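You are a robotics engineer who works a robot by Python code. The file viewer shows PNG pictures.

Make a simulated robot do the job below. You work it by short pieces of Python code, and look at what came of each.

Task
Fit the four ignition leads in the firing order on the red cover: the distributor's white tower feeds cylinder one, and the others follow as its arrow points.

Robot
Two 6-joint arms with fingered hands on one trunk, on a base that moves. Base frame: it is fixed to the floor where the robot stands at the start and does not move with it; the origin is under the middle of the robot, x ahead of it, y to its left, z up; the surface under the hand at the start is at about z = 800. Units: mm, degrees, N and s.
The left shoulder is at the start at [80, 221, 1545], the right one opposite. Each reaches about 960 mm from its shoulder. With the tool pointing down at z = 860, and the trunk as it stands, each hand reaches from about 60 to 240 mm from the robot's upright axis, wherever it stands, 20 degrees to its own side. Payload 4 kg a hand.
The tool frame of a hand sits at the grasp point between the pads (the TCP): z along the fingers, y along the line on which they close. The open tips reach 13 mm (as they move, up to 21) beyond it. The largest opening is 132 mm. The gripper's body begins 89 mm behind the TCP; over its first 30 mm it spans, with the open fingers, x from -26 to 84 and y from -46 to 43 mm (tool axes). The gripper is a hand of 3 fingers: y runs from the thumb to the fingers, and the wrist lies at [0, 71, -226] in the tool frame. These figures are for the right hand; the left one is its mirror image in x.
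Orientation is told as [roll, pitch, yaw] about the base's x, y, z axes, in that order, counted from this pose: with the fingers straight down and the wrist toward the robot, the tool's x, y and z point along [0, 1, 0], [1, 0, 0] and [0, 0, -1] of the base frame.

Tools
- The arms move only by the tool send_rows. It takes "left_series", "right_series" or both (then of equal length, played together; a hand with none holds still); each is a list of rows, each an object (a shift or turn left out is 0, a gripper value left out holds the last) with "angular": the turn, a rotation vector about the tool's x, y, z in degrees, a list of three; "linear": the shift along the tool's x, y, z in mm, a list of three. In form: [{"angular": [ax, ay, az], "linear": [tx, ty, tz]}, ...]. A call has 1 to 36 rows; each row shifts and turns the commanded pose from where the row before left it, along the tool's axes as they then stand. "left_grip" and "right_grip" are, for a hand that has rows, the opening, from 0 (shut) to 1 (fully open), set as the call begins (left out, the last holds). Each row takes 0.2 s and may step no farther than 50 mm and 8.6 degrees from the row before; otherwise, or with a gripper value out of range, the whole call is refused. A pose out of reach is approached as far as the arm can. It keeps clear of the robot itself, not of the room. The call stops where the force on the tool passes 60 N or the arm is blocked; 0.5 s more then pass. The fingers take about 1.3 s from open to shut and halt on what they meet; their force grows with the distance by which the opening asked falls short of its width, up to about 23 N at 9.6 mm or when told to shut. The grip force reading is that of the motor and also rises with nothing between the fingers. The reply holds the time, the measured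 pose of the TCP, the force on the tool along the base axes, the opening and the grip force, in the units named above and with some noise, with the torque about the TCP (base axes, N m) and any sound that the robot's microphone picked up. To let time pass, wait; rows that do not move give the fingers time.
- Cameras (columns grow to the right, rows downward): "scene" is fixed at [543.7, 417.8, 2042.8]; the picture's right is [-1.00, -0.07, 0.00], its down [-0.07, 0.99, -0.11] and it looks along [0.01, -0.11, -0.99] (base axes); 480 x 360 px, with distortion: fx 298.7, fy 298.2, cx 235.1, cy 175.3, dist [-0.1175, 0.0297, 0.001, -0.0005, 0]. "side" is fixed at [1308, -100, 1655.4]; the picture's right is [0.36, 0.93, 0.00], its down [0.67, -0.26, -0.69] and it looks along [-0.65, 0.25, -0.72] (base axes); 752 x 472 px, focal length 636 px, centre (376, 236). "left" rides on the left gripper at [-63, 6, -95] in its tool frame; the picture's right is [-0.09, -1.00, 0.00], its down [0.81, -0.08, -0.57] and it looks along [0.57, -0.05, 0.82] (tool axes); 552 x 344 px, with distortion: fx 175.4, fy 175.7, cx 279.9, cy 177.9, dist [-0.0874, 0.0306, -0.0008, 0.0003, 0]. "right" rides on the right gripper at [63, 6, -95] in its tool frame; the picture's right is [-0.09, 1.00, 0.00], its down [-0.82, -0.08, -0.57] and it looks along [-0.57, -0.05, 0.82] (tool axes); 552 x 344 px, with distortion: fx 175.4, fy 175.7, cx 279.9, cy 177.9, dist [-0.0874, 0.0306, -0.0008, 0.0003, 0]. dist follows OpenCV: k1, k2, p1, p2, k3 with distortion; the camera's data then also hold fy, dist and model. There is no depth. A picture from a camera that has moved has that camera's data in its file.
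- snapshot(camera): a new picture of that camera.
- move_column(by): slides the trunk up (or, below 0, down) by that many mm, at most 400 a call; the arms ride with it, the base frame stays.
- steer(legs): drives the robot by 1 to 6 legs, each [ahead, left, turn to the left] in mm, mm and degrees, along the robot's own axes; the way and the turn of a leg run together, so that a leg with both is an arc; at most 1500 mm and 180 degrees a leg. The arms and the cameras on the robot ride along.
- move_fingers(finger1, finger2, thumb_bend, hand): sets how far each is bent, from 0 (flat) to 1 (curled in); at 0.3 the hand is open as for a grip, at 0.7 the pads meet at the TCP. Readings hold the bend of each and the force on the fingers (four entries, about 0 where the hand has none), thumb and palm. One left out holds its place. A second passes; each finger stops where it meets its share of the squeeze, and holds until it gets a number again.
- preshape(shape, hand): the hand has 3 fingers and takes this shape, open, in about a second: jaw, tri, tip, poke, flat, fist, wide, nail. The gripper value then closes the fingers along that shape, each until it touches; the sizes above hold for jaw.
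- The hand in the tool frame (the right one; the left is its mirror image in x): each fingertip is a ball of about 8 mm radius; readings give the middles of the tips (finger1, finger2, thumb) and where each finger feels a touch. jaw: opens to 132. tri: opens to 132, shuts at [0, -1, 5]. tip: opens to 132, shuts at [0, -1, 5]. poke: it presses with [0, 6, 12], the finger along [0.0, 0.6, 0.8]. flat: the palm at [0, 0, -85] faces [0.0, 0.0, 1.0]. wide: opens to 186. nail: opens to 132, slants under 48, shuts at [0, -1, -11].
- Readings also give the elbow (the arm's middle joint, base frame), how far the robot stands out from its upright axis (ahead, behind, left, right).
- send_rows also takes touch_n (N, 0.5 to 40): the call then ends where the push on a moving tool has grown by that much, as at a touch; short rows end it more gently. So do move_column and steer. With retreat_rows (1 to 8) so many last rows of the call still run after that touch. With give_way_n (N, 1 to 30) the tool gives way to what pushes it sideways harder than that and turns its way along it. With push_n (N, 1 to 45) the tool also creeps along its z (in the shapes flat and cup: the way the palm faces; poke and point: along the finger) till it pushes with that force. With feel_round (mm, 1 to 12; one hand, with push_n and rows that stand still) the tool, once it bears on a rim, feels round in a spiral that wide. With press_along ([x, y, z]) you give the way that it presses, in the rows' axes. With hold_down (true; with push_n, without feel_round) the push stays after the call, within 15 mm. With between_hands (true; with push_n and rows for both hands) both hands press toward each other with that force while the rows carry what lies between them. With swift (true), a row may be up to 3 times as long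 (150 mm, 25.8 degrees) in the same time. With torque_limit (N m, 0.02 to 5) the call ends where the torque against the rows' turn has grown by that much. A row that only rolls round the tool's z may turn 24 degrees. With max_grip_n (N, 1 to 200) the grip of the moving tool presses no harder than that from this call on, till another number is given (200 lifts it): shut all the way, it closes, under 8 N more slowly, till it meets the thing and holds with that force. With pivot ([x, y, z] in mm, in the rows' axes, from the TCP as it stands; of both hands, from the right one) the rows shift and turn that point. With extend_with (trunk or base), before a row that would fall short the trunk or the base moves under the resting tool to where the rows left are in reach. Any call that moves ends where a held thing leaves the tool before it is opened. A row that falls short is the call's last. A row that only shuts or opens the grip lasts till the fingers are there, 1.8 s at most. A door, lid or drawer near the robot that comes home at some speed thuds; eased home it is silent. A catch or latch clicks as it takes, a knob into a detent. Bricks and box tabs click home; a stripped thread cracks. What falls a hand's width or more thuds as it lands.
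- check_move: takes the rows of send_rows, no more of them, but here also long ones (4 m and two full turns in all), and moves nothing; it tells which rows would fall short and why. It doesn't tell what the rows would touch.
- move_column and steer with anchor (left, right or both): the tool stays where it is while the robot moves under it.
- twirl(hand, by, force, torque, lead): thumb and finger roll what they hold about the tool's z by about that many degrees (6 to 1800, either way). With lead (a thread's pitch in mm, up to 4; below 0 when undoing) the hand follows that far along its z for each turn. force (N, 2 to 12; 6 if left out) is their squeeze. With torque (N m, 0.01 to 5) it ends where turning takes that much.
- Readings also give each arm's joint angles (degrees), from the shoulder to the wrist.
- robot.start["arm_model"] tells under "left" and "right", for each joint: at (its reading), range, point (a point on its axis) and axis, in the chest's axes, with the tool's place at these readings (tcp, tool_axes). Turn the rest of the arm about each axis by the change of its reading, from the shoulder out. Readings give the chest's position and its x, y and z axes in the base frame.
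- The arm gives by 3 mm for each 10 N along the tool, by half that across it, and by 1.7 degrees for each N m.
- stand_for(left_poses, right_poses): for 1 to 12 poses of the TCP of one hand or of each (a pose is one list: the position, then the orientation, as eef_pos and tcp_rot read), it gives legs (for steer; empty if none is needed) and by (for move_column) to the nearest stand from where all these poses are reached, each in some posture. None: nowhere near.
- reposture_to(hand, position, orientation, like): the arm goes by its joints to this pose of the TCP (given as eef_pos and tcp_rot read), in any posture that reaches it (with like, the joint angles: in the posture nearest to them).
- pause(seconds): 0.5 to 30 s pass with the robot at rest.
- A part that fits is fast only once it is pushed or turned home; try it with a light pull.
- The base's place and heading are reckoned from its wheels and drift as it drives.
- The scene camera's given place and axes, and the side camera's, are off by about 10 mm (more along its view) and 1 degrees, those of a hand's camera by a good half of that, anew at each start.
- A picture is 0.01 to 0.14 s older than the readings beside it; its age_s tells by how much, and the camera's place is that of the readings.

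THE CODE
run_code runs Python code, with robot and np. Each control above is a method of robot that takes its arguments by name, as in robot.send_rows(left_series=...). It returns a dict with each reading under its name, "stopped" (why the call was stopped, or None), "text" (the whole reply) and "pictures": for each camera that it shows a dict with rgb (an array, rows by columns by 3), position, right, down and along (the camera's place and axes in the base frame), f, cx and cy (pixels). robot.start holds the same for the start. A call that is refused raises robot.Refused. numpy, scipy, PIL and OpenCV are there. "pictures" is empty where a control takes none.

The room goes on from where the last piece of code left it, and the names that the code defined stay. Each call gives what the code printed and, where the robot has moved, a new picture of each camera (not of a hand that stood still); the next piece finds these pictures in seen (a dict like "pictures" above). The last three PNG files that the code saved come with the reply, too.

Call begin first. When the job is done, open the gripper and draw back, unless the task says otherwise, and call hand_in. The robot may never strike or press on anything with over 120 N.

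Request:
begin()

```text
The code runs in /workdir/runs/start0.
time: 0.0
left_eef_pos: [728.8, 221.9, 1014.1]
left_tcp_rot: [-0.1, -28.6, 0.0]
left_force: [-0.2, -0.3, -0.6]
left_wrist_torque: [-0.05, 0.03, 0.01]
left_grip_width: 132.0
left_finger_force: 0.1
left_shape: jaw
left_bend: [0.3, 0.3, 0.3]
left_finger forces: [0.1, 0.1, 0.1, 0.1, 0.0, 0.1]
left_fingertips: [[-11.5, 74.0, 4.8], [12.3, 74.2, 5.5], [-0.1, -75.3, 3.5]]
left_joint angles: [0.0, 36.6, 0.0, 56.7, 0.0, -104.5, 0.0]
left_elbow: [334.9, 221.8, 1268.9]
right_eef_pos: [590.4, 28.5, 985.9]
right_tcp_rot: [-0.1, 0.1, 0.0]
right_force: [0.6, 0.1, 0.0]
right_wrist_torque: [-0.03, -0.01, 0.02]
right_grip_width: 131.9
right_finger_force: 0.1
right_shape: jaw
right_bend: [0.3, 0.3, 0.3]
right_finger forces: [0.0, 0.1, 0.0, 0.1, 0.0, 0.0]
right_fingertips: [[11.7, 73.4, 5.0], [-12.0, 73.6, 5.5], [0.1, -74.6, 3.6]]
right_joint angles: [-23.2, 46.5, 0.0, 32.8, 16.3, -115.9, 25.5]
right_elbow: [356.9, -104.4, 1313.8]
trunk travel left (down, up): [-797.0, 43.0]
robot x, y, heading: [-2.9, 0.6, -0.0]
stands out: [807.0, 290.0, 294.0, 314.0]
chest position: [5.5, 2.1, 1544.1]
chest axes: [[1.0, 0.0, -0.0036], [0.0, 1.0, -0.0007], [0.0036, 0.0007, 1.0]]
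at 0 s; pictures: scene, right, left, side
```

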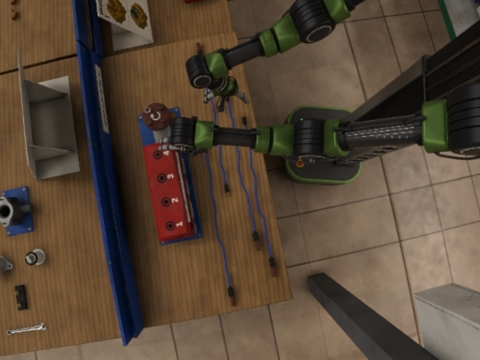

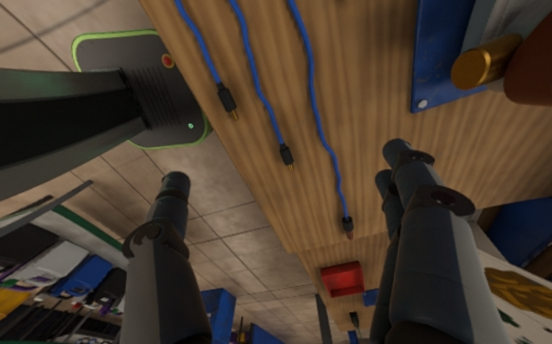

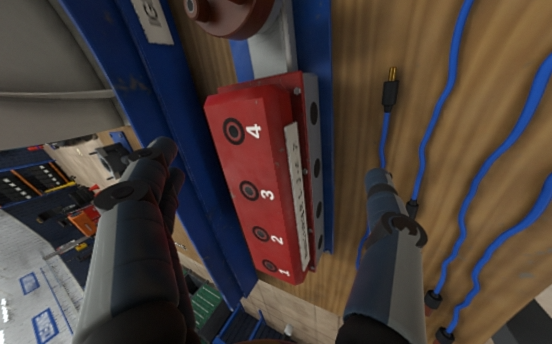

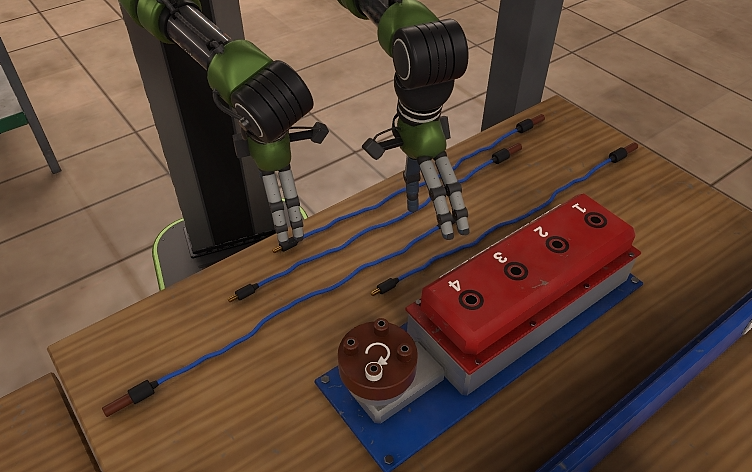

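```python
import numpy as np, cv2, json
from PIL import Image
st=robot.start
print(st.keys())
for k,v in st['pictures'].items():
    print(k,{a:(b if a!='rgb' else b.shape) for a,b in v.items()})
print(st['arm_model'])
def save(img,name,scale=1,box=None):
    im=img
    if box is not None:
        x0,y0,x1,y1=box; im=img[y0:y1,x0:x1]
    im=cv2.resize(im,None,fx=scale,fy=scale,interpolation=cv2.INTER_CUBIC)
    Image.fromarray(im).save(name)
P=st['pictures']
save(P['side']['rgb'],'a.png',2)
save(P['scene']['rgb'],'b.png',4,(100,20,340,330))
save(P['left']['rgb'],'c.png',3)
```

```text
dict_keys(['stopped', 'text', 'time', 'left_eef_pos', 'left_tcp_rot', 'left_force', 'left_wrist_torque', 'left_grip_width', 'left_finger_force', 'left_shape', 'left_bend', 'left_finger forces', 'left_fingertips', 'left_joint angles', 'left_elbow', 'right_eef_pos', 'right_tcp_rot', 'right_force', 'right_wrist_torque', 'right_grip_width', 'right_finger_force', 'right_shape', 'right_bend', 'right_finger forces', 'right_fingertips', 'right_joint angles', 'right_elbow', 'trunk travel left (down, up)', 'robot x, y, heading', 'stands out', 'chest position', 'chest axes', 'pictures', 'arm_model'])
scene {'position': array([ 543.7,  417.8, 2042.8]), 'right': array([-0.9978, -0.0663,  0.    ]), 'down': array([-0.0659,  0.9914, -0.1127]), 'along': array([ 0.0075, -0.1124, -0.9936]), 'f': 298.7, 'cx': 235.1, 'cy': 175.3, 'fy': 298.2, 'dist': array([-0.1175,  0.0297,  0.001 , -0.0005,  0.    ]), 'model': 'radial', 'age_s': 0.017, 'rgb': (360, 480, 3)}
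right {'position': array([ 595.7,   90.6, 1078.9]), 'right': array([ 0.9957, -0.0926, -0.0015]), 'down': array([-0.0748, -0.8139,  0.5762]), 'along': array([-0.0546, -0.5737, -0.8172]), 'f': 175.4, 'cx': 279.9, 'cy': 177.9, 'fy': 175.7, 'dist': array([-0.0874,  0.0306, -0.0008,  0.0003,  0.    ]), 'model': 'radial', 'age_s': 0.018, 'rgb': (344, 552, 3)}
left {'position': array([ 687.3,  157.4, 1099.7]), 'right': array([-0.8741, -0.0936, -0.4767]), 'down': array([-0.3419,  0.8158,  0.4665]), 'along': array([ 0.3452,  0.5708, -0.745 ]), 'f': 175.4, 'cx': 279.9, 'cy': 177.9, 'fy': 175.7, 'dist': array([-0.0874,  0.0306, -0.0008,  0.0003,  0.    ]), 'model': 'radial', 'age_s': 0.04, 'rgb': (344, 552, 3)}
side {'position': array([1308. , -100. , 1655.4]), 'right': array([0.362 , 0.9322, 0.    ]), 'down': array([ 0.6712, -0.2607, -0.6939]), 'along': array([-0.6469,  0.2512, -0.72  ]), 'f': 636.4, 'cx': 376.0, 'cy': 236.0, 'age_s': 0.017, 'rgb': (472, 752, 3)}
{'left': {'at': [0.0, 36.65, 0.0, 56.69, -0.01, -104.54, -0.01], 'range': [[-107.0, 107.0], [-66.0, 124.0], [0.0, 0.0], [2.0, 147.0], [-164.0, 164.0], [-115.0, 115.0], [-172.0, 172.0]], 'point': [[74.0, 219.6, 104.2], [74.4, 219.7, 0.6], [141.9, 219.8, -89.4], [329.7, 219.9, -276.7], [441.3, 219.9, -307.8], [673.4, 219.9, -293.5], [660.0, 220.0, -362.2]], 'axis': [[-0.0036, -0.0007, 1.0], [0.0, -1.0, -0.0007], [0.0, 0.0, 0.0], [0.0, -1.0, -0.0007], [-0.9981, 0.0001, -0.0618], [0.0, -1.0, -0.0008], [0.1908, -0.0008, 0.9816]], 'slides': [False, False, False, False, False, False, False], 'tcp': [720.9, 220.1, -525.1], 'tool_axes': [[0.0002, 1.0, 0.0008], [0.8746, -0.0006, 0.4848], [0.4848, 0.0006, -0.8746]]}, 'right': {'at': [-23.24, 46.53, 0.0, 32.82, 16.32, -115.92, 25.54], 'range': [[-107.0, 107.0], [-66.0, 124.0], [0.0,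 0.0], [2.0, 147.0], [-164.0, 164.0], [-115.0, 115.0], [-172.0, 172.0]], 'point': [[74.0, -222.0, 103.9], [74.4, -221.9, 0.3], [149.7, -189.7, -76.8], [349.3, -104.1, -229.1], [441.9, -64.4, -286.3], [652.0, 25.8, -328.4], [607.4, 25.9, -382.3]], 'axis': [[0.0036, 0.0007, -1.0], [0.3946, -0.9189, 0.0008], [0.0, 0.0, 0.0], [0.3946, -0.9189, 0.0008], [0.9037, 0.3879, -0.1812], [0.332, -0.9021, -0.2756], [-0.6382, 0.0003, -0.7699]], 'slides': [False, False, False, False, False, False, False], 'tcp': [582.7, 25.9, -554.4], 'tool_axes': [[0.0, 1.0, 0.0005], [1.0, 0.0, 0.006], [0.006, 0.0005, -1.0]]}}
at 0 s; pictures: a.png, b.png, c.png
```

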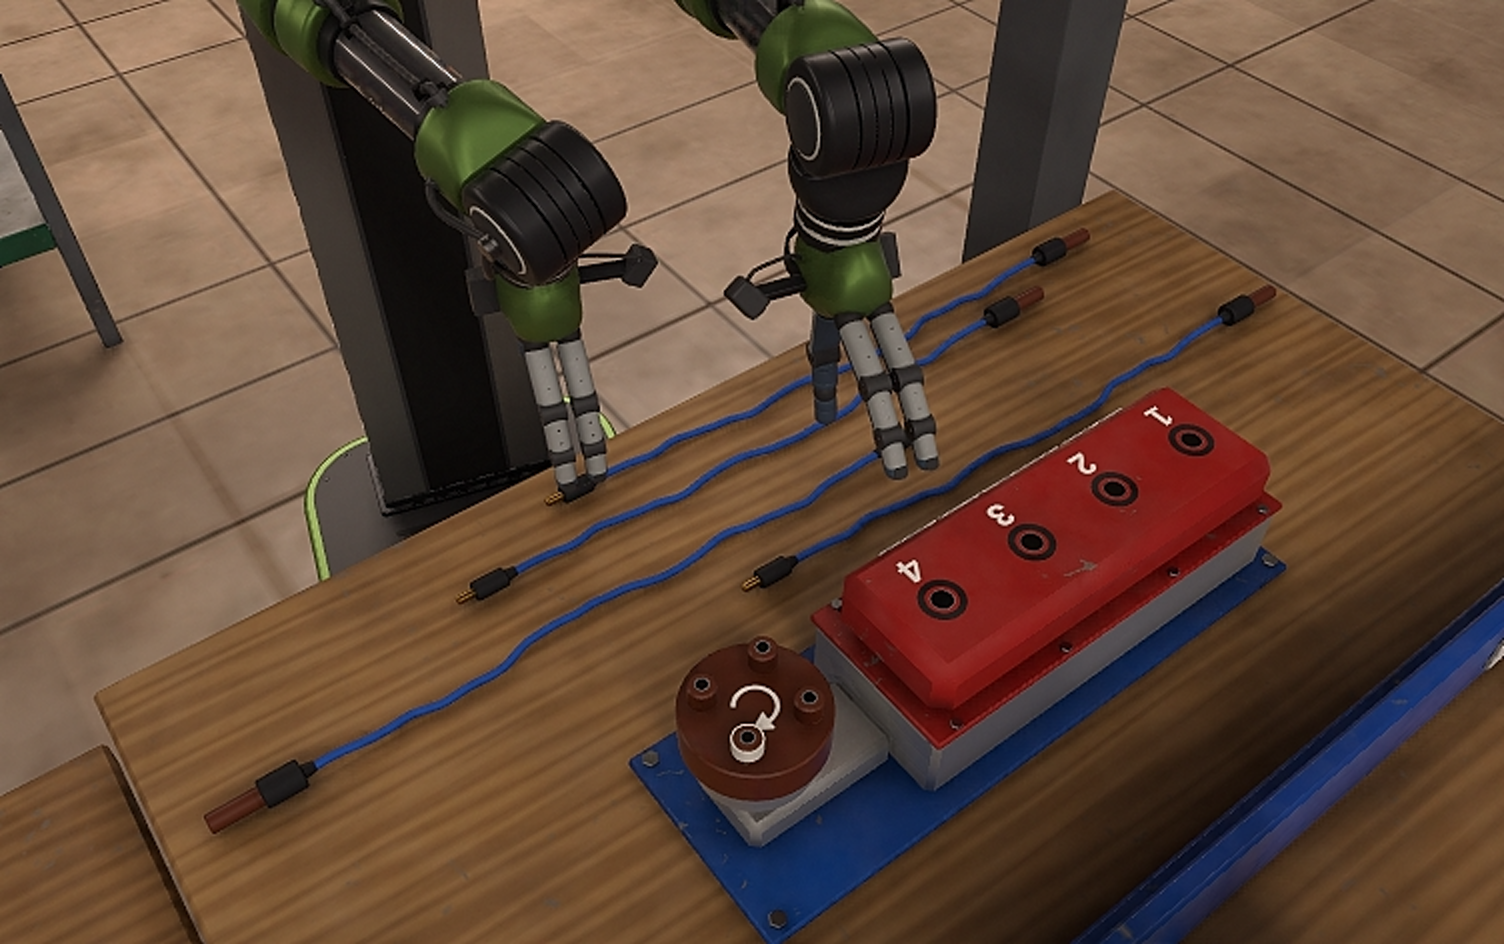

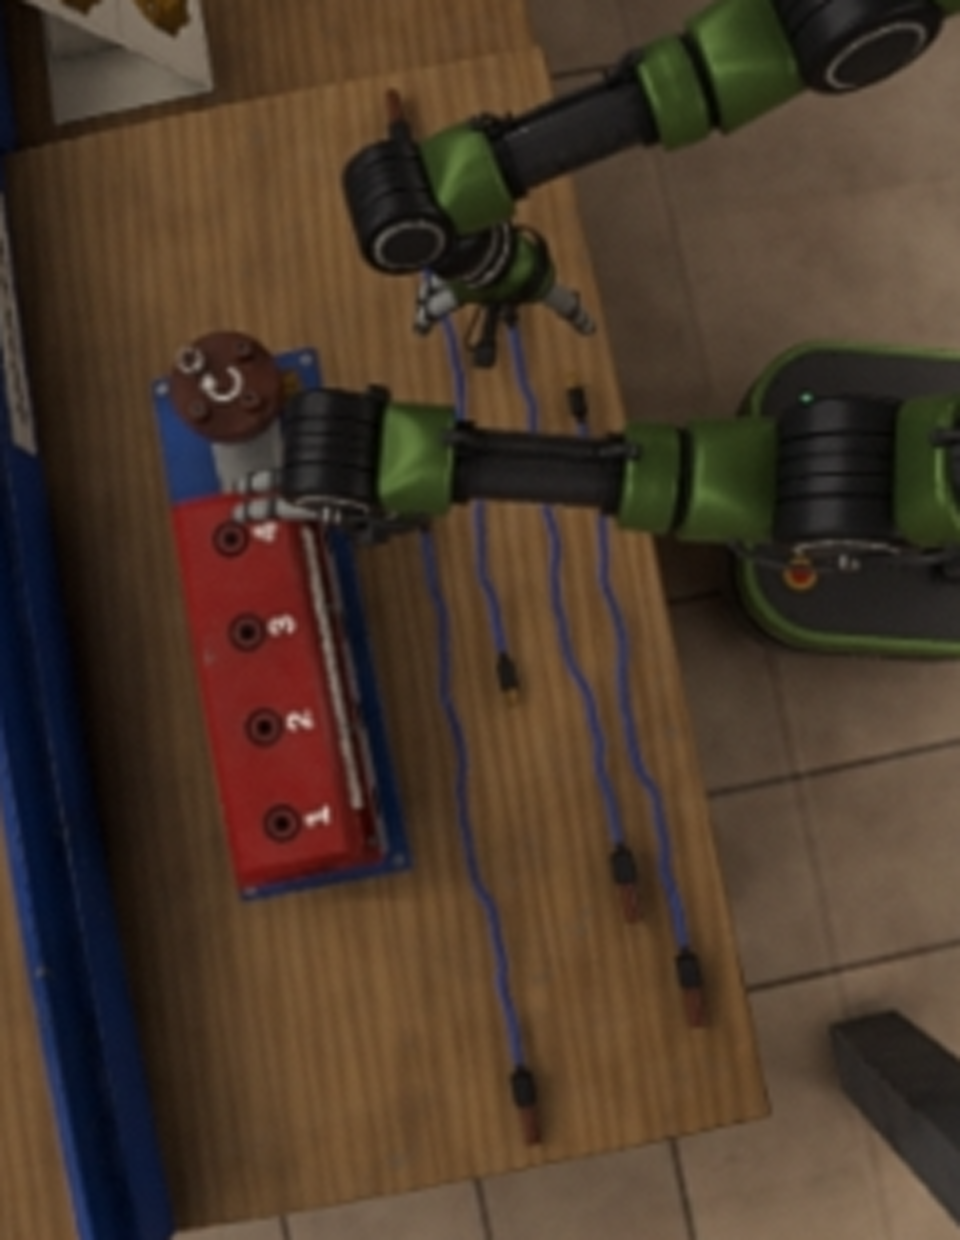

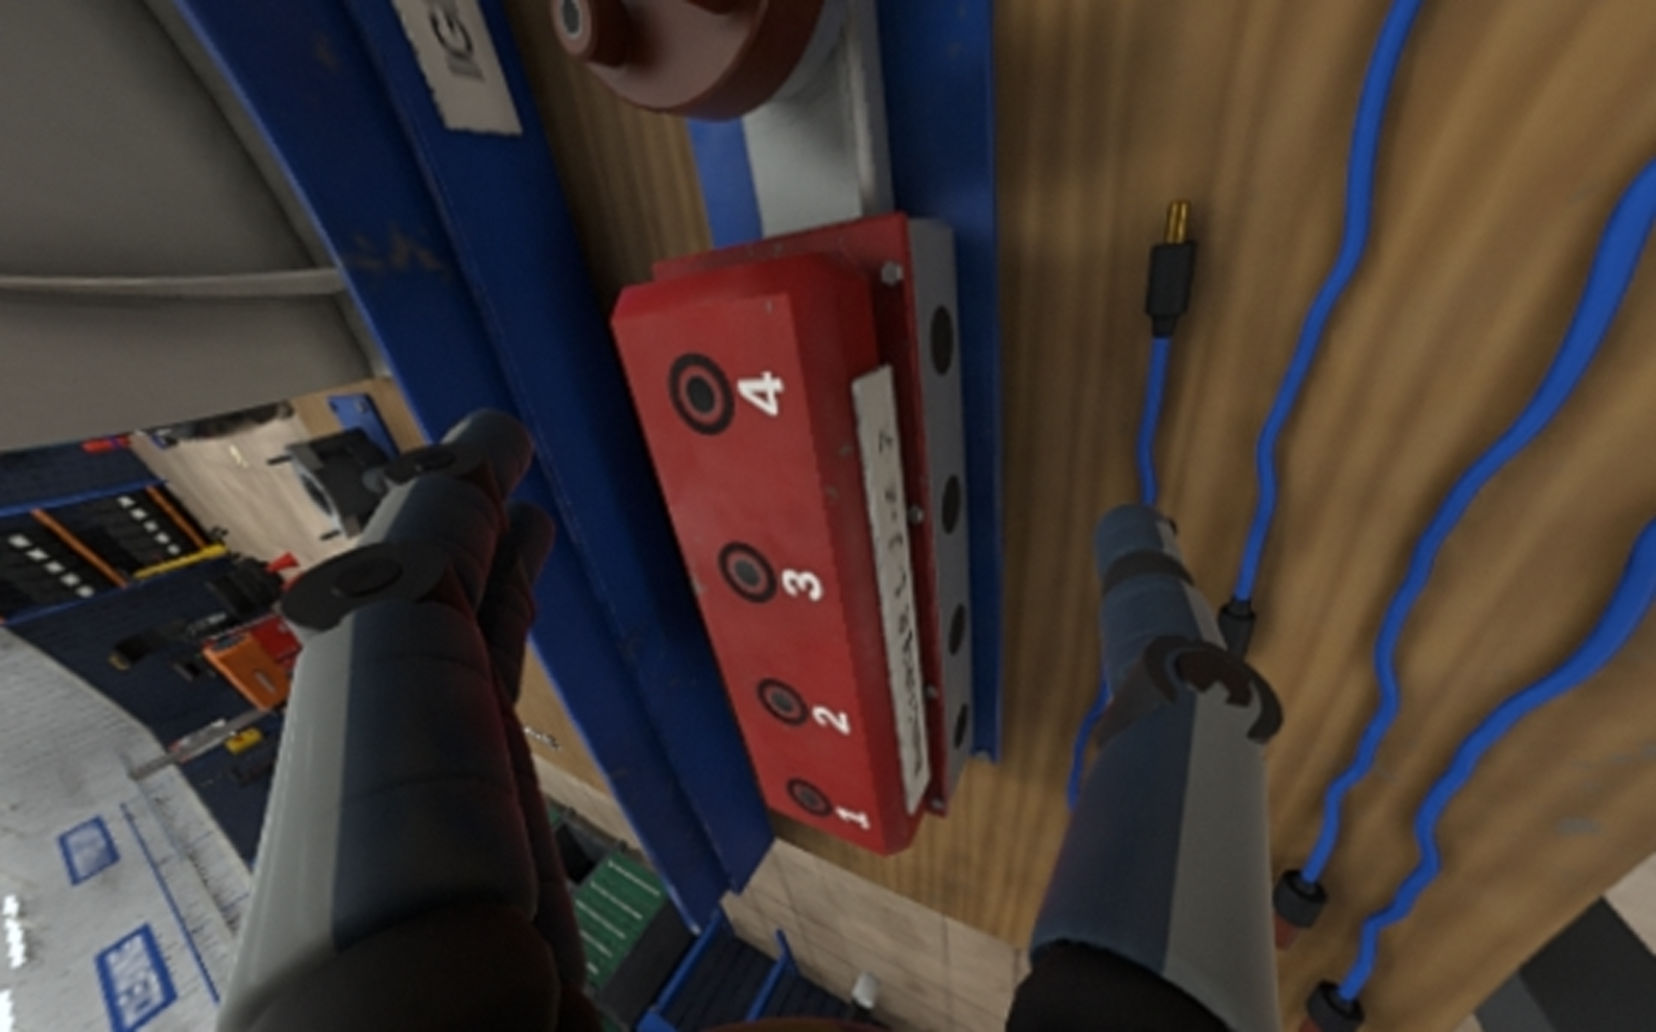

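```python
from scipy.spatial.transform import Rotation as Rot
np.set_printoptions(precision=1,suppress=True,linewidth=150)
R0=np.array([[0,1,0],[1,0,0],[0,0,-1.]]).T
def rpy2R(r): return Rot.from_euler('xyz',r,degrees=True).as_matrix()@R0
def R2rpy(R): return Rot.from_matrix(R@R0.T).as_euler('xyz',degrees=True)
def Kd(c):
    K=np.array([[c['f'],0,c['cx']],[0,c.get('fy',c['f']),c['cy']],[0,0,1.]])
    d=np.array(c.get('dist',np.zeros(5)),float)
    return K,d
def ray(c,uv):
    K,d=Kd(c)
    p=cv2.undistortPointsIter(np.array([[uv]],float),K,d,None,None,(cv2.TERM_CRITERIA_COUNT|cv2.TERM_CRITERIA_EPS,50,1e-9))[0,0]
    v=p[0]*np.array(c['right'])+p[1]*np.array(c['down'])+np.array(c['along'])
    return np.array(c['position'],float),v/np.linalg.norm(v)
def onz(c,uv,z):
    o,v=ray(c,uv); return o+v*(z-o[2])/v[2]
def proj(c,p):
    K,d=Kd(c)
    q=np.atleast_2d(np.array(p,float))-c['position']
    q=np.stack([q@c['right'],q@c['down'],q@c['along']],1)
    return cv2.projectPoints(q,np.zeros(3),np.zeros(3),K,d)[0][:,0].squeeze()
def tri(*obs):
    A=np.zeros((3,3));b=np.zeros(3);rs=[]
    for c,uv in obs:
        o,v=ray(c,uv);M=np.eye(3)-np.outer(v,v);A+=M;b+=M@o;rs.append((o,M))
    p=np.linalg.solve(A,b)
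    return p,np.array([np.linalg.norm(M@(p-o)) for o,M in rs])
S=P['side'];C=P['scene'];L=P['left'];Rr=P['right']
sc=lambda x,y:(100+(x+.5)/4-.5,20+(y+.5)/4-.5)
sd=lambda x,y:((x+.5)/2-.5,(y+.5)/2-.5)
lf=lambda x,y:((x+.5)/3-.5,(y+.5)/3-.5)
print('c4',tri((S,sd(942,599)),(C,sc(231,538)),(L,lf(701,393))))
print('c3',tri((S,sd(1031,541)),(C,sc(246,632)),(L,lf(747,572))))
print('c2',tri((S,sd(1114,489)),(C,sc(264,726)),(L,lf(783,701))))
print('c1',tri((S,sd(1191,439)),(C,sc(281,823)),(L,lf(809,797))))
print('tw',tri((S,sd(747,738)),(C,sc(189,358))))
print('t',tri((S,sd(701,684)),(C,sc(246,350))))
print('t',tri((S,sd(762,647)),(C,sc(254,402))))
print('t',tri((S,sd(809,697)),(C,sc(198,411)),(L,lf(570,14))))
print('A boot',tri((S,sd(1237,310)),(C,sc(524,1088))))
print('C boot',tri((S,sd(1002,312)),(C,sc(624,864))))
print('D boot',tri((S,sd(1049,251)),(C,sc(689,970))))
print('A pin',tri((S,sd(775,572)),(L,lf(1170,280))))
print('B boot',tri((S,sd(284,783)),(Rr,(348,224))))
print('C pin',tri((S,sd(492,583)),(Rr,(286,154))))
print('D pin',tri((C,sc(578,403)),(Rr,(227,99))))
print('B pin',onz(C,sc(507,672),808))
```

```text
c4 (array([837.9, 232.9, 943.8]), array([ 6.4, 11. ,  8.6]))
c3 (array([814.2, 318.1, 945. ]), array([ 6.4, 11.8,  7.7]))
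c2 (array([790.6, 403.1, 944. ]), array([ 5.7, 11.1,  6.7]))
c1 (array([767.3, 489.4, 943.9]), array([ 6.6, 11.4,  6.3]))
tw (array([901.5,  59.4, 959.2]), array([5., 5.]))
t (array([849. ,  46.9, 954. ]), array([4.9, 4.9]))
t (array([835.5,  96.6, 952.8]), array([6., 6.]))
t (array([883.6, 112.9, 945.6]), array([8.6, 9.5, 8.4]))
A boot (array([535.3, 740.6, 832. ]), array([7.1, 7.1]))
C boot (array([451. , 513.3, 831.7]), array([6.3, 6.3]))
D boot (array([378.6, 612.9, 832.1]), array([8.1, 8.1]))
A pin (array([673.6, 173.1, 818. ]), array([5.8, 5.8]))
B boot (array([ 724.1, -246.4,  810.6]), array([1.8, 1.8]))
C pin (array([590.4, -55.6, 806.1]), array([4.4, 4.4]))
D pin (array([530.8,  56.8, 864.5]), array([0.2, 0.2]))
B pin [585.7 331.9 808. ]
at 0 s; pictures: none, as the robot has not moved
```

```python
from scipy.optimize import least_squares
AM=st['arm_model']
last=dict(st)
def upd(r):
    global last
    for k,v in r.items():
        if k!='pictures': last[k]=v
    return r
def pose(h,r=None):
    r=r or last
    return np.array(r[h+'_eef_pos'],float),rpy2R(r[h+'_tcp_rot'])
def fk(h,q,full=False):
    m=AM[h];T=np.eye(4);pts=[]
    for i in range(7):
        a=np.array(m['axis'][i],float);p=np.array(m['point'][i],float)
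        pts.append(T[:3,:3]@p+T[:3,3])
        if np.linalg.norm(a)<.5: continue
        Ri=Rot.from_rotvec(a/np.linalg.norm(a)*np.radians(q[i]-m['at'][i])).as_matrix()
        Ti=np.eye(4);Ti[:3,:3]=Ri;Ti[:3,3]=p-Ri@p
        T=T@Ti
    p=T[:3,:3]@np.array(m['tcp'])+T[:3,3];R=T[:3,:3]@np.array(m['tool_axes']).T
    return (p,R,np.array(pts)) if full else (p,R)
def chest(r=None):
    r=r or last
    return np.array(r['chest position'],float),np.array(r['chest axes'],float).T
def ik(h,p,R,q0=None,ch=None):
    cp,cR=ch or chest()
    pc=cR.T@(np.array(p,float)-cp);Rc=cR.T@R
    idx=[0,1,3,4,5,6];rg=np.array(AM[h]['range'])[idx]
    q0=np.array(q0 if q0 is not None else last[h+'_joint angles'],float)
    def f(x):
        q=np.zeros(7);q[idx]=x;pp,RR=fk(h,q)
        return np.r_[pp-pc,Rot.from_matrix(RR@Rc.T).as_rotvec()*300]
    s=least_squares(f,np.clip(q0[idx],rg[:,0]+.01,rg[:,1]-.01),bounds=(rg[:,0],rg[:,1]),max_nfev=60)
    q=np.zeros(7);q[idx]=s.x
    return q,np.linalg.norm(s.fun)
def mkrows(p0,Ra,p1,Rb,mm=30,deg=6,n=None):
    rv=Rot.from_matrix(Ra.T@Rb).as_rotvec()
    if n is None: n=int(max(1,np.ceil(np.linalg.norm(p1-p0)/mm),np.ceil(np.degrees(np.linalg.norm(rv))/deg)))
    rows=[]
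    for k in range(n):
        Rk=Ra@Rot.from_rotvec(rv*k/n).as_matrix()
        rows.append({'linear':[float(x) for x in Rk.T@(p1-p0)/n],'angular':[float(x) for x in np.degrees(rv)/n]})
    return rows
def show(r,h):
    print(h,'pos',np.array(r[h+'_eef_pos']),'rot',np.array(r[h+'_tcp_rot']),'F',np.array(r[h+'_force']),'w',r[h+'_grip_width'],'ff',r[h+'_finger_force'],'q',np.array(r[h+'_joint angles']),'stop',r['stopped'])
def goto(h,p=None,R=None,mm=30,deg=6,grip=None,quiet=False,**kw):
    p0,Ra=pose(h)
    p=p0 if p is None else np.array(p,float);R=Ra if R is None else np.array(R,float)
    if R.shape==(3,):R=rpy2R(R)
    rows=mkrows(p0,Ra,p,R,mm,deg)
    while rows:
        a={h+'_series':rows[:36]};rows=rows[36:]
        if grip is not None:a[h+'_grip']=grip
        r=upd(robot.send_rows(**a,**kw))
        if r['stopped']:break
    if not quiet or r['stopped']:show(r,h)
    return r
def chk(h,p,R):
    p0,Ra=pose(h);R=np.array(R,float)
    if R.shape==(3,):R=rpy2R(R)
    r=robot.check_move(**{h+'_series':mkrows(p0,Ra,np.array(p,float),R,50,8.5)})
    return r['text']
def axR(x,z):
    x=np.array(x,float);x/=np.linalg.norm(x);z=np.array(z,float);z-=x*(x@z);z/=np.linalg.norm(z)
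    return np.stack([x,np.cross(z,x),z],1)
cp,cR=chest()
for h in ['left','right']:
    p,R=fk(h,last[h+'_joint angles']);print(cp+cR@p,R2rpy(cR@R))
for dz in [0,-150,-300]:
    ch=(cp+[0,0,dz],cR)
    print('dz',dz)
    for nm,h,p,R in [('Apin','right',[673,173,810],rpy2R([0,0,13])),('Aboot','left',[535,740,810],rpy2R([0,0,13])),('Dboot','left',[378,613,810],rpy2R([0,0,13])),('Bboot','right',[724,-246,810],rpy2R([0,0,13])),('Dpin','right',[520,45,810],rpy2R([0,0,13])),
        ('look','left',[620,340,920],rpy2R([0,0,-77])),
        ('ins0','right',[880,70,975],axR([0,0,1],[1,0,0])),('ins45','right',[880,70,975],axR([0,0,1],[1,1,0])),('ins90','right',[880,70,975],axR([0,0,1],[0,1,0])),
        ('c1 0','left',[770,490,970],axR([0,0,-1],[1,0,0])),('c1 45','left',[770,490,970],axR([0,0,-1],[1,-1,0]))]:
        q,e=ik(h,p,R,ch=ch);print(nm,q,round(e,1))
```

```text
[ 724.3  221.8 1015.8] [ -0.  -28.8  -0. ]
[586.1  27.1 987.2] [-0.  -0.1 -0. ]
dz 0
Apin [-31.9  49.    0.   12.1  12.  -81.9  14.8] 170.8
Aboot [ 45.9  48.1   0.   12.1 -20.4 -79.9 -25.5] 151.1
Dboot [ 48.1  41.    0.   12.1 -21.7 -85.4 -26.9] 22.1
Bboot [  1.   47.1   0.   12.1  -8.9 -85.  -11.1] 126.5
Dpin [-29.   42.4   0.   12.1  10.1 -88.8  12.6] 42.1
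look [  5.1  31.6   0.   48.  -39.6 -87.1 -77.3] 0.0
ins0 [-20.7  43.2   0.   12.1 141.4 -33.  -55.7] 105.3
ins45 [ -9.2  45.8   0.   12.1  94.6 -64.5 -28. ] 148.9
ins90 [ -4.8  51.1   0.   12.1  70.8 -92.7 -25.9] 253.6
c1 0 [ 34.7  39.8   0.   12.1  98.1 -70.6 -36.3] 75.6
c1 45 [ 39.3  46.8   0.   12.1  69.8 -98.8 -31.4] 177.2
dz -150
Apin [-31.8  58.6   0.   12.1  12.2 -96.6  17.2] 108.0
Aboot [ 45.7  57.8   0.   12.1 -20.5 -94.6 -29.6] 86.7
Dboot [  48.5   30.4    0.    53.7  -24.7 -115.   -40.8] 26.0
Bboot [   0.9   57.     0.    12.1   -9.1 -101.1  -13. ] 61.3
Dpin [ -29.    42.5    0.    32.8   11.3 -115.    17.3] 22.6
look [   5.1   29.8    0.    76.3  -41.8 -107.3  -94.6] 0.0
ins0 [-20.8  50.4   0.   12.1 141.4 -32.  -55.8] 21.3
ins45 [ -8.   53.6   0.   12.1  94.1 -70.8 -22.8] 75.9
ins90 [  -4.2   58.6    0.    12.1   75.4 -101.1  -19.9] 194.9
c1 0 [ 36.1  40.5   0.   27.4  95.3 -77.2 -22.7] 0.0
c1 45 [  39.7   54.8    0.    12.1   74.3 -108.6  -25. ] 112.0
dz -300
Apin [ -31.7   69.1    0.    12.1   13.  -111.3   20.1] 66.4
Aboot [  45.6   68.5    0.    12.1  -21.7 -109.2  -34.4] 43.9
Dboot [  50.9   28.4    0.    71.5  -30.5 -115.   -54.4] 134.1
Bboot [   0.8   69.4    0.     8.9   -9.8 -115.   -15. ] 17.5
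Dpin [ -29.2   68.3    0.     2.    11.2 -115.    17.5] 82.6
look [   5.5   36.5    0.    87.6  -47.4 -115.  -109.6] 37.1
ins0 [-20.9  40.2   0.   54.9  75.5 -19.8  15.4] 0.0
ins45 [ -7.   63.1   0.   12.1  92.8 -76.3 -14.6] 20.5
ins90 [  -3.9   67.1    0.    12.1   80.9 -107.6  -11.8] 151.7
c1 0 [ 36.1  32.2   0.   68.   87.5 -76.3  10.5] 0.0
c1 45 [  39.5   64.8    0.    10.6   80.  -115.   -16.7] 63.0
at 0 s; pictures: none, as the robot has not moved
```

```python
def hdg(a): return np.array([np.cos(np.radians(a)),np.sin(np.radians(a)),0])
up=np.array([0,0,1.])
t=np.radians(25);d=hdg(15)
Rl=axR(d*np.cos(t)+up*np.sin(t),d*np.sin(t)-up*np.cos(t))
print(R2rpy(Rl),ik('left',[700,335,1000],Rl))
print(chk('left',[690,335,1030],Rl))
goto('left',[690,335,1040],Rl)
goto('left',[695,335,995],Rl)
shots={}
def snap(cam,name=None):
    r=robot.snapshot(camera=cam);upd(r);c=dict(r['pictures'][cam])
    if cam in('left','right'): c['tcp']=pose(cam)
    c['cam']=cam
    if name:shots[name]=c
    return c
c=snap('left','L1');save(c['rgb'],'a.png',3)
```

```text
[ 25.   0. -75.] (array([  2.1,  26.9,   0. ,  65.7, -44.9, -81.9, -65.6]), np.float64(3.5836380736429884e-11))
every row is in reach
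left fingertips at the last pose, as now bent (base frame): [[699.0, 260.0, 1022.0], [720.0, 266.0, 1032.0], [670.0, 407.0, 1028.0]]
left pos [ 687.2  333.5 1041.7] rot [ 25.1   0.2 -74.9] F [-0.1 -0.3  0. ] w 132.0 ff 0.0 q [  2.   24.    0.   77.3 -44.6 -88.1 -71.5] stop None
left pos [694.  334.5 995. ] rot [ 24.8  -0.5 -75. ] F [-0.7  0.  -0.1] w 132.0 ff 0.1 q [  2.3  25.1   0.   68.1 -44.5 -82.2 -66.1] stop None
at 5 s; pictures: scene, left, side, a.png
```

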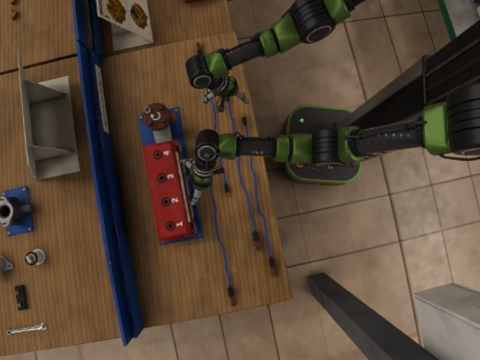

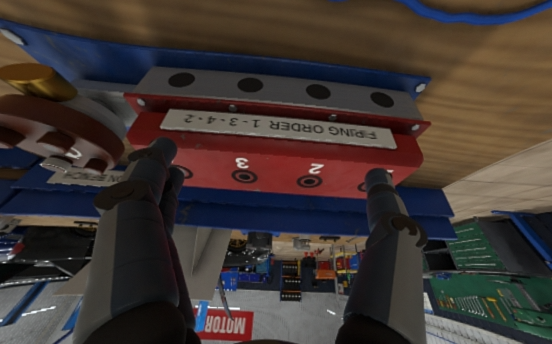

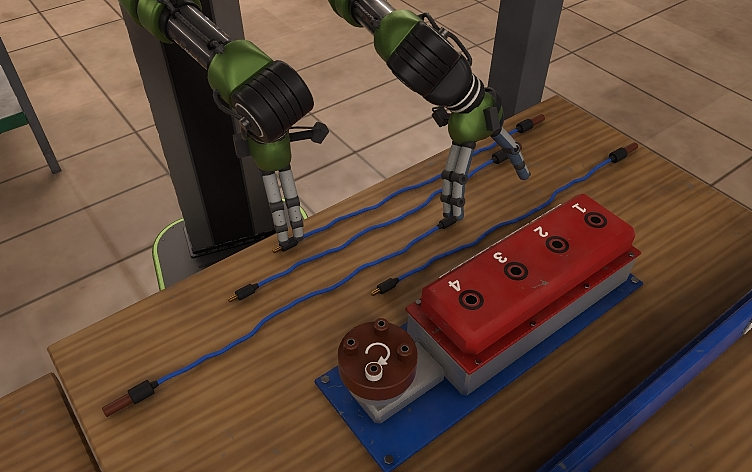

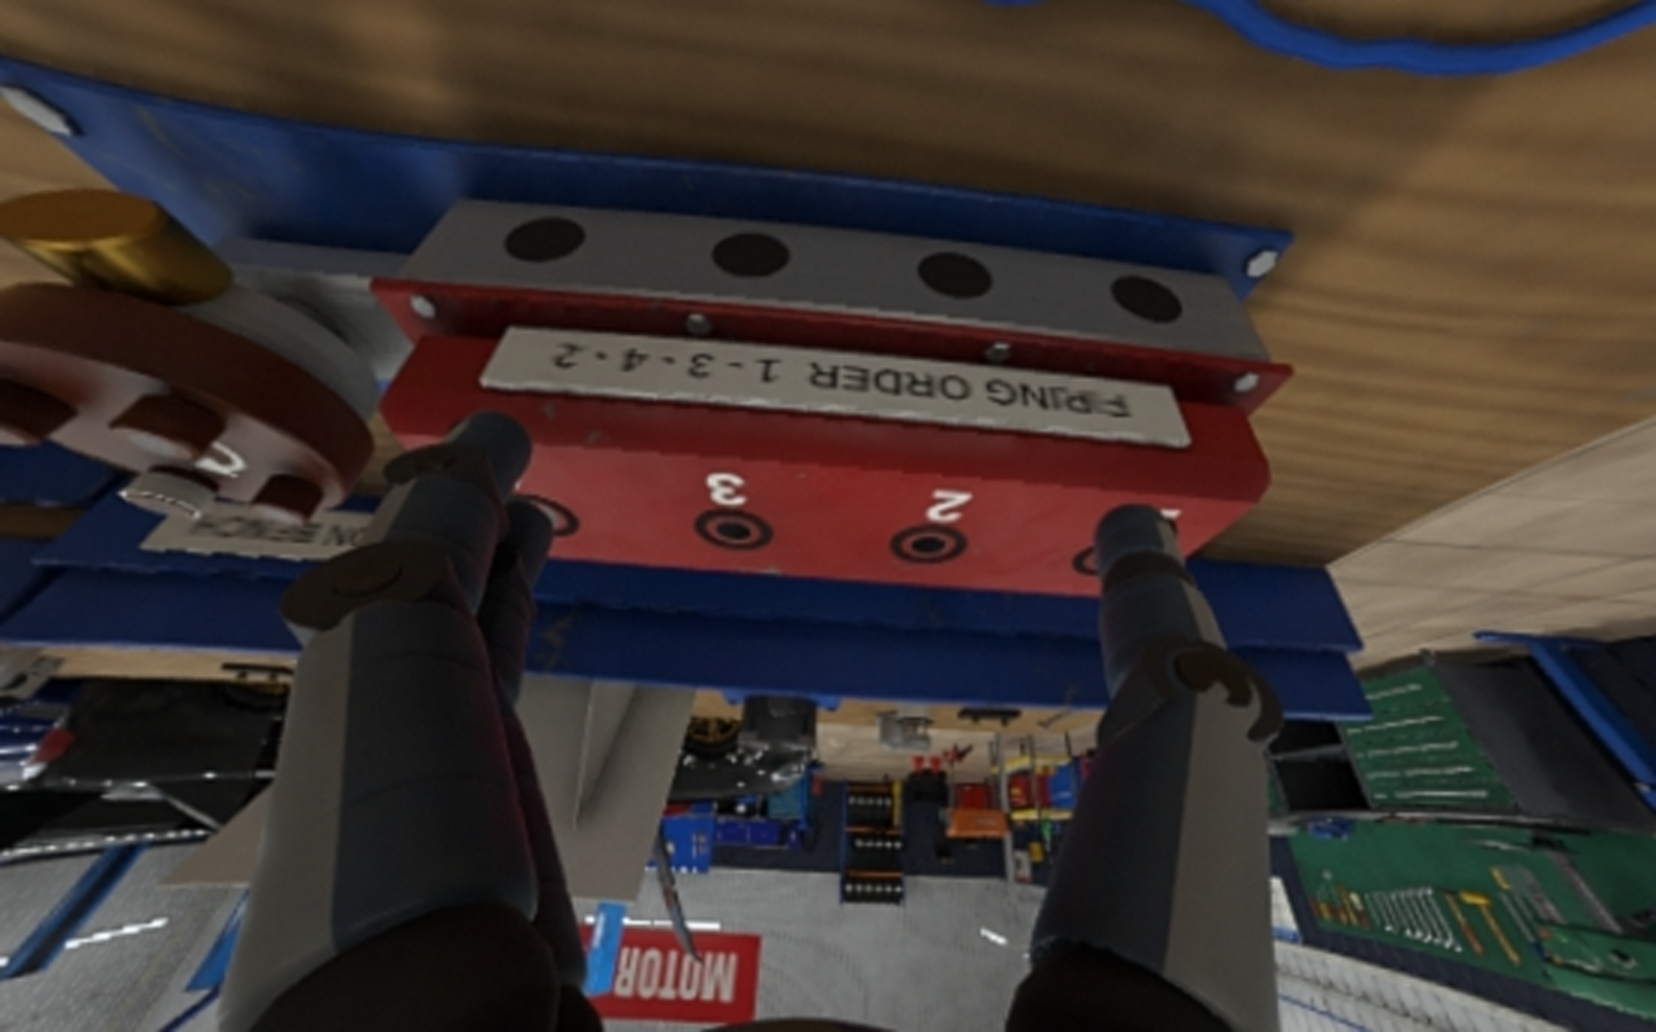

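```python
for k in ['scene','side','left','right']:
    c=dict(P[k]);c['cam']=k
    if k in('left','right'):c['tcp']=pose(k,st)
    shots[k+'0']=c
print('table corners',onz(C,sc(770,1113),800),onz(C,sc(543,47),800),onz(S,sd(96,697),800),onz(S,sd(1115,191),800))
def lookR(h,a,t):
    # camera looks toward heading a; hand tilted by t toward it
    t=np.radians(t);d=hdg(a);s=1 if h=='left' else -1
    return axR(s*(d*np.cos(t)+up*np.sin(t)),d*np.sin(t)-up*np.cos(t))
r=goto('right',[520,-150,1050],[0,0,0])
views=[('L2',[790,330,1060],lookR('left',15,20)),('L3',[830,200,1070],lookR('left',-10,25)),('L4',[790,400,1060],lookR('left',45,20))]
for n,p,R in views:
    print(n,ik('left',p,R));
r=upd(robot.move_column(by=-80));show(r,'left');show(r,'right')
```

```text
table corners [286.6 766.  800. ] [ 595.6 -384.3  800. ] [ 581.7 -379.9  800. ] [262.8 767.2 800. ]
right pos [590.8  26.1 985.8] rot [-0.1  0.1  0. ] F [-0.3 -0.2 -0.8] w 131.9 ff 0.1 q [ -23.2   46.6    0.    32.7   16.3 -115.9   25.5] stop None
L2 (array([  1.8,  51.7,   0. ,  32.7, -44.2, -79.7, -63.1]), np.float64(8.094561315944188e-12))
L3 (array([ -6.5,  49.2,   0. ,  37.9, -42.7, -66.7, -74. ]), np.float64(2.877608420276967e-13))
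L4 (array([  6.3,  62.7,   0. ,  12.1, -41.6, -86.7, -37.4]), np.float64(32.28983080298565))
left pos [694.9 334.1 915.3] rot [ 24.9  -0.5 -75. ] F [ 0.7 -0.5  0. ] w 132.0 ff 0.1 q [  2.3  25.1   0.   68.3 -44.4 -82.3 -66.1] stop None
right pos [590.3  27.  906.9] rot [-0.1  0.1  0. ] F [-0.3  0.8 -0.3] w 131.9 ff 0.0 q [ -23.2   46.7    0.    32.7   16.3 -116.    25.5] stop None
at 7 s; pictures: scene, right, left, side
```

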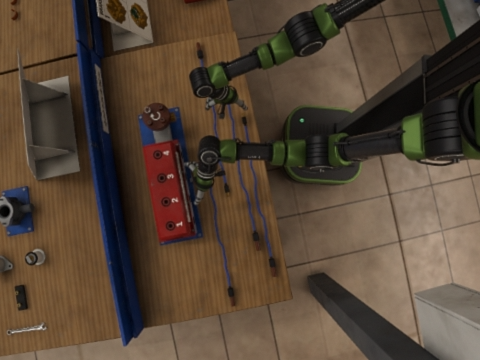

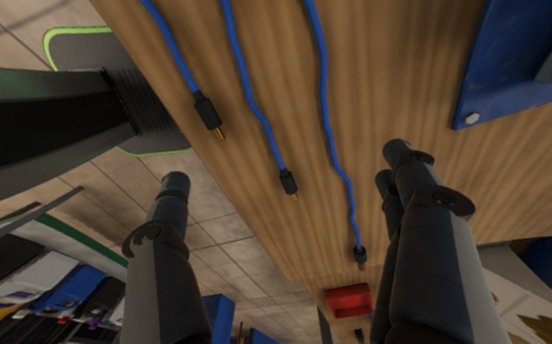

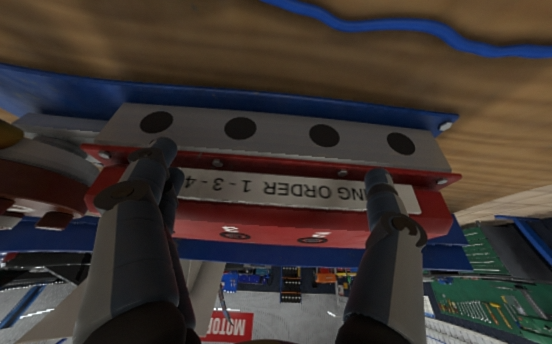

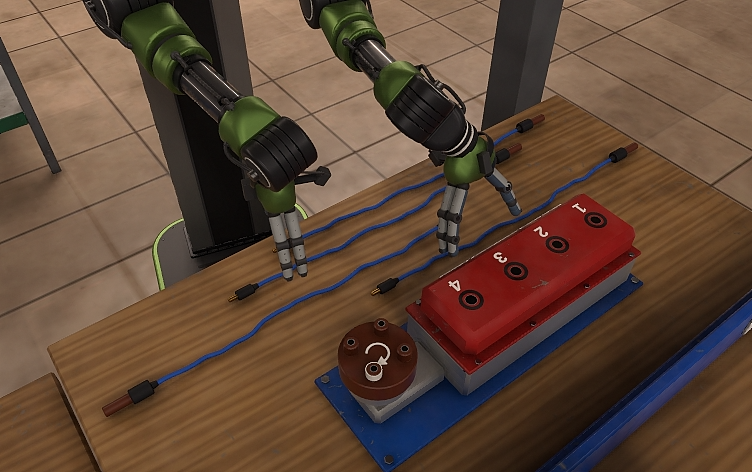

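```python
def angd(Ra,Rb): return np.degrees(np.linalg.norm(Rot.from_matrix(Ra.T@Rb).as_rotvec()))
def goto(h,p=None,R=None,mm=30,deg=6,grip=None,quiet=False,**kw):
    p0,Ra=pose(h)
    p=p0 if p is None else np.array(p,float);R=Ra if R is None else np.array(R,float)
    if R.shape==(3,):R=rpy2R(R)
    rows=mkrows(p0,Ra,p,R,mm,deg)
    while rows:
        a={h+'_series':rows[:36]};rows=rows[36:]
        if grip is not None:a[h+'_grip']=grip
        r=upd(robot.send_rows(**a,**kw))
        if r['stopped']:break
    if not quiet or r['stopped']:show(r,h)
    p1,R1=pose(h)
    r['miss']=(np.linalg.norm(p1-p)>6 or angd(R1,R)>3)
    if r['miss'] and not r['stopped']:print('MISSED',p1-p,angd(R1,R),extra(r))
    return r
def extra(r):
    return [l for l in r['text'].split('\n') if l.split(':')[0] not in st]
snap('left','L1b');snap('right','R1b')
goto('left',[680,333,1050])
goto('right',[600,-120,1020],[0,-30,0])
views=[('L2',[790,330,1060],lookR('left',15,20)),('L3',[830,200,1070],lookR('left',-10,25)),('L4',[770,380,1060],lookR('left',45,20))]
for n,p,R in views:
    q,e=ik('left',p,R);print(n,q,e)
    if e<1:
        r=goto('left',p,R);robot.pause(seconds=.5);c=snap('left',n);save(c['rgb'],n+'.png',2)
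```

```text
left pos [ 678.8  331.9 1051.6] rot [ 24.8  -0.5 -75.1] F [ 0.2  0.2 -0.8] w 132.0 ff 0.2 q [  2.1  25.8   0.   90.1 -44.6 -98.5 -81.8] stop None
right pos [590.   25.5 905.6] rot [-0.1  0.1  0. ] F [-0.2 -0.3 -0.2] w 131.9 ff 0.0 q [ -23.1   46.7    0.    32.4   16.2 -115.8   25.3] stop None
MISSED [ -10.   145.5 -114.4] 30.10016227441975 ['right hand out of reach, approached as far as the arm can: row 1 (row 1: joint 5 at its end (1 is at the shoulder); short by 27.0 mm and 4.0 degrees)', "right joints allow a turn about the tool's z of: [140.0, -200.0]"]
L2 [  1.9  50.    0.   49.6 -43.3 -90.7 -73.6] 6.085810392326067e-13
left pos [ 788.6  329.5 1060.1] rot [ 20.3   0.4 -74.8] F [-1.4  0.1 -0.1] w 132.0 ff 0.1 q [  1.6  48.4   0.   52.9 -43.9 -91.9 -74.3] stop None
L3 [ -6.5  48.5   0.   52.8 -39.6 -77.4 -83.8] 2.939905317562102e-13
left pos [ 831.2  200.5 1069. ] rot [  24.7   -0.2 -100.1] F [0.  0.  1.2] w 132.0 ff 0.0 q [ -6.5  47.8   0.   54.4 -39.3 -78.  -84.6] stop None
L4 [   4.6   60.8    0.    28.5  -42.4 -102.1  -46.7] 4.169759303507256e-13
left pos [ 771.1  382.  1059.1] rot [ 20.3  -0.1 -45.1] F [ 0.  -0.2 -0.2] w 132.0 ff 0.0 q [   4.6   58.5    0.    33.5  -42.9 -103.6  -48.2] stop None
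at 17 s; pictures: scene, left, side, L2.png, L3.png, L4.png
```

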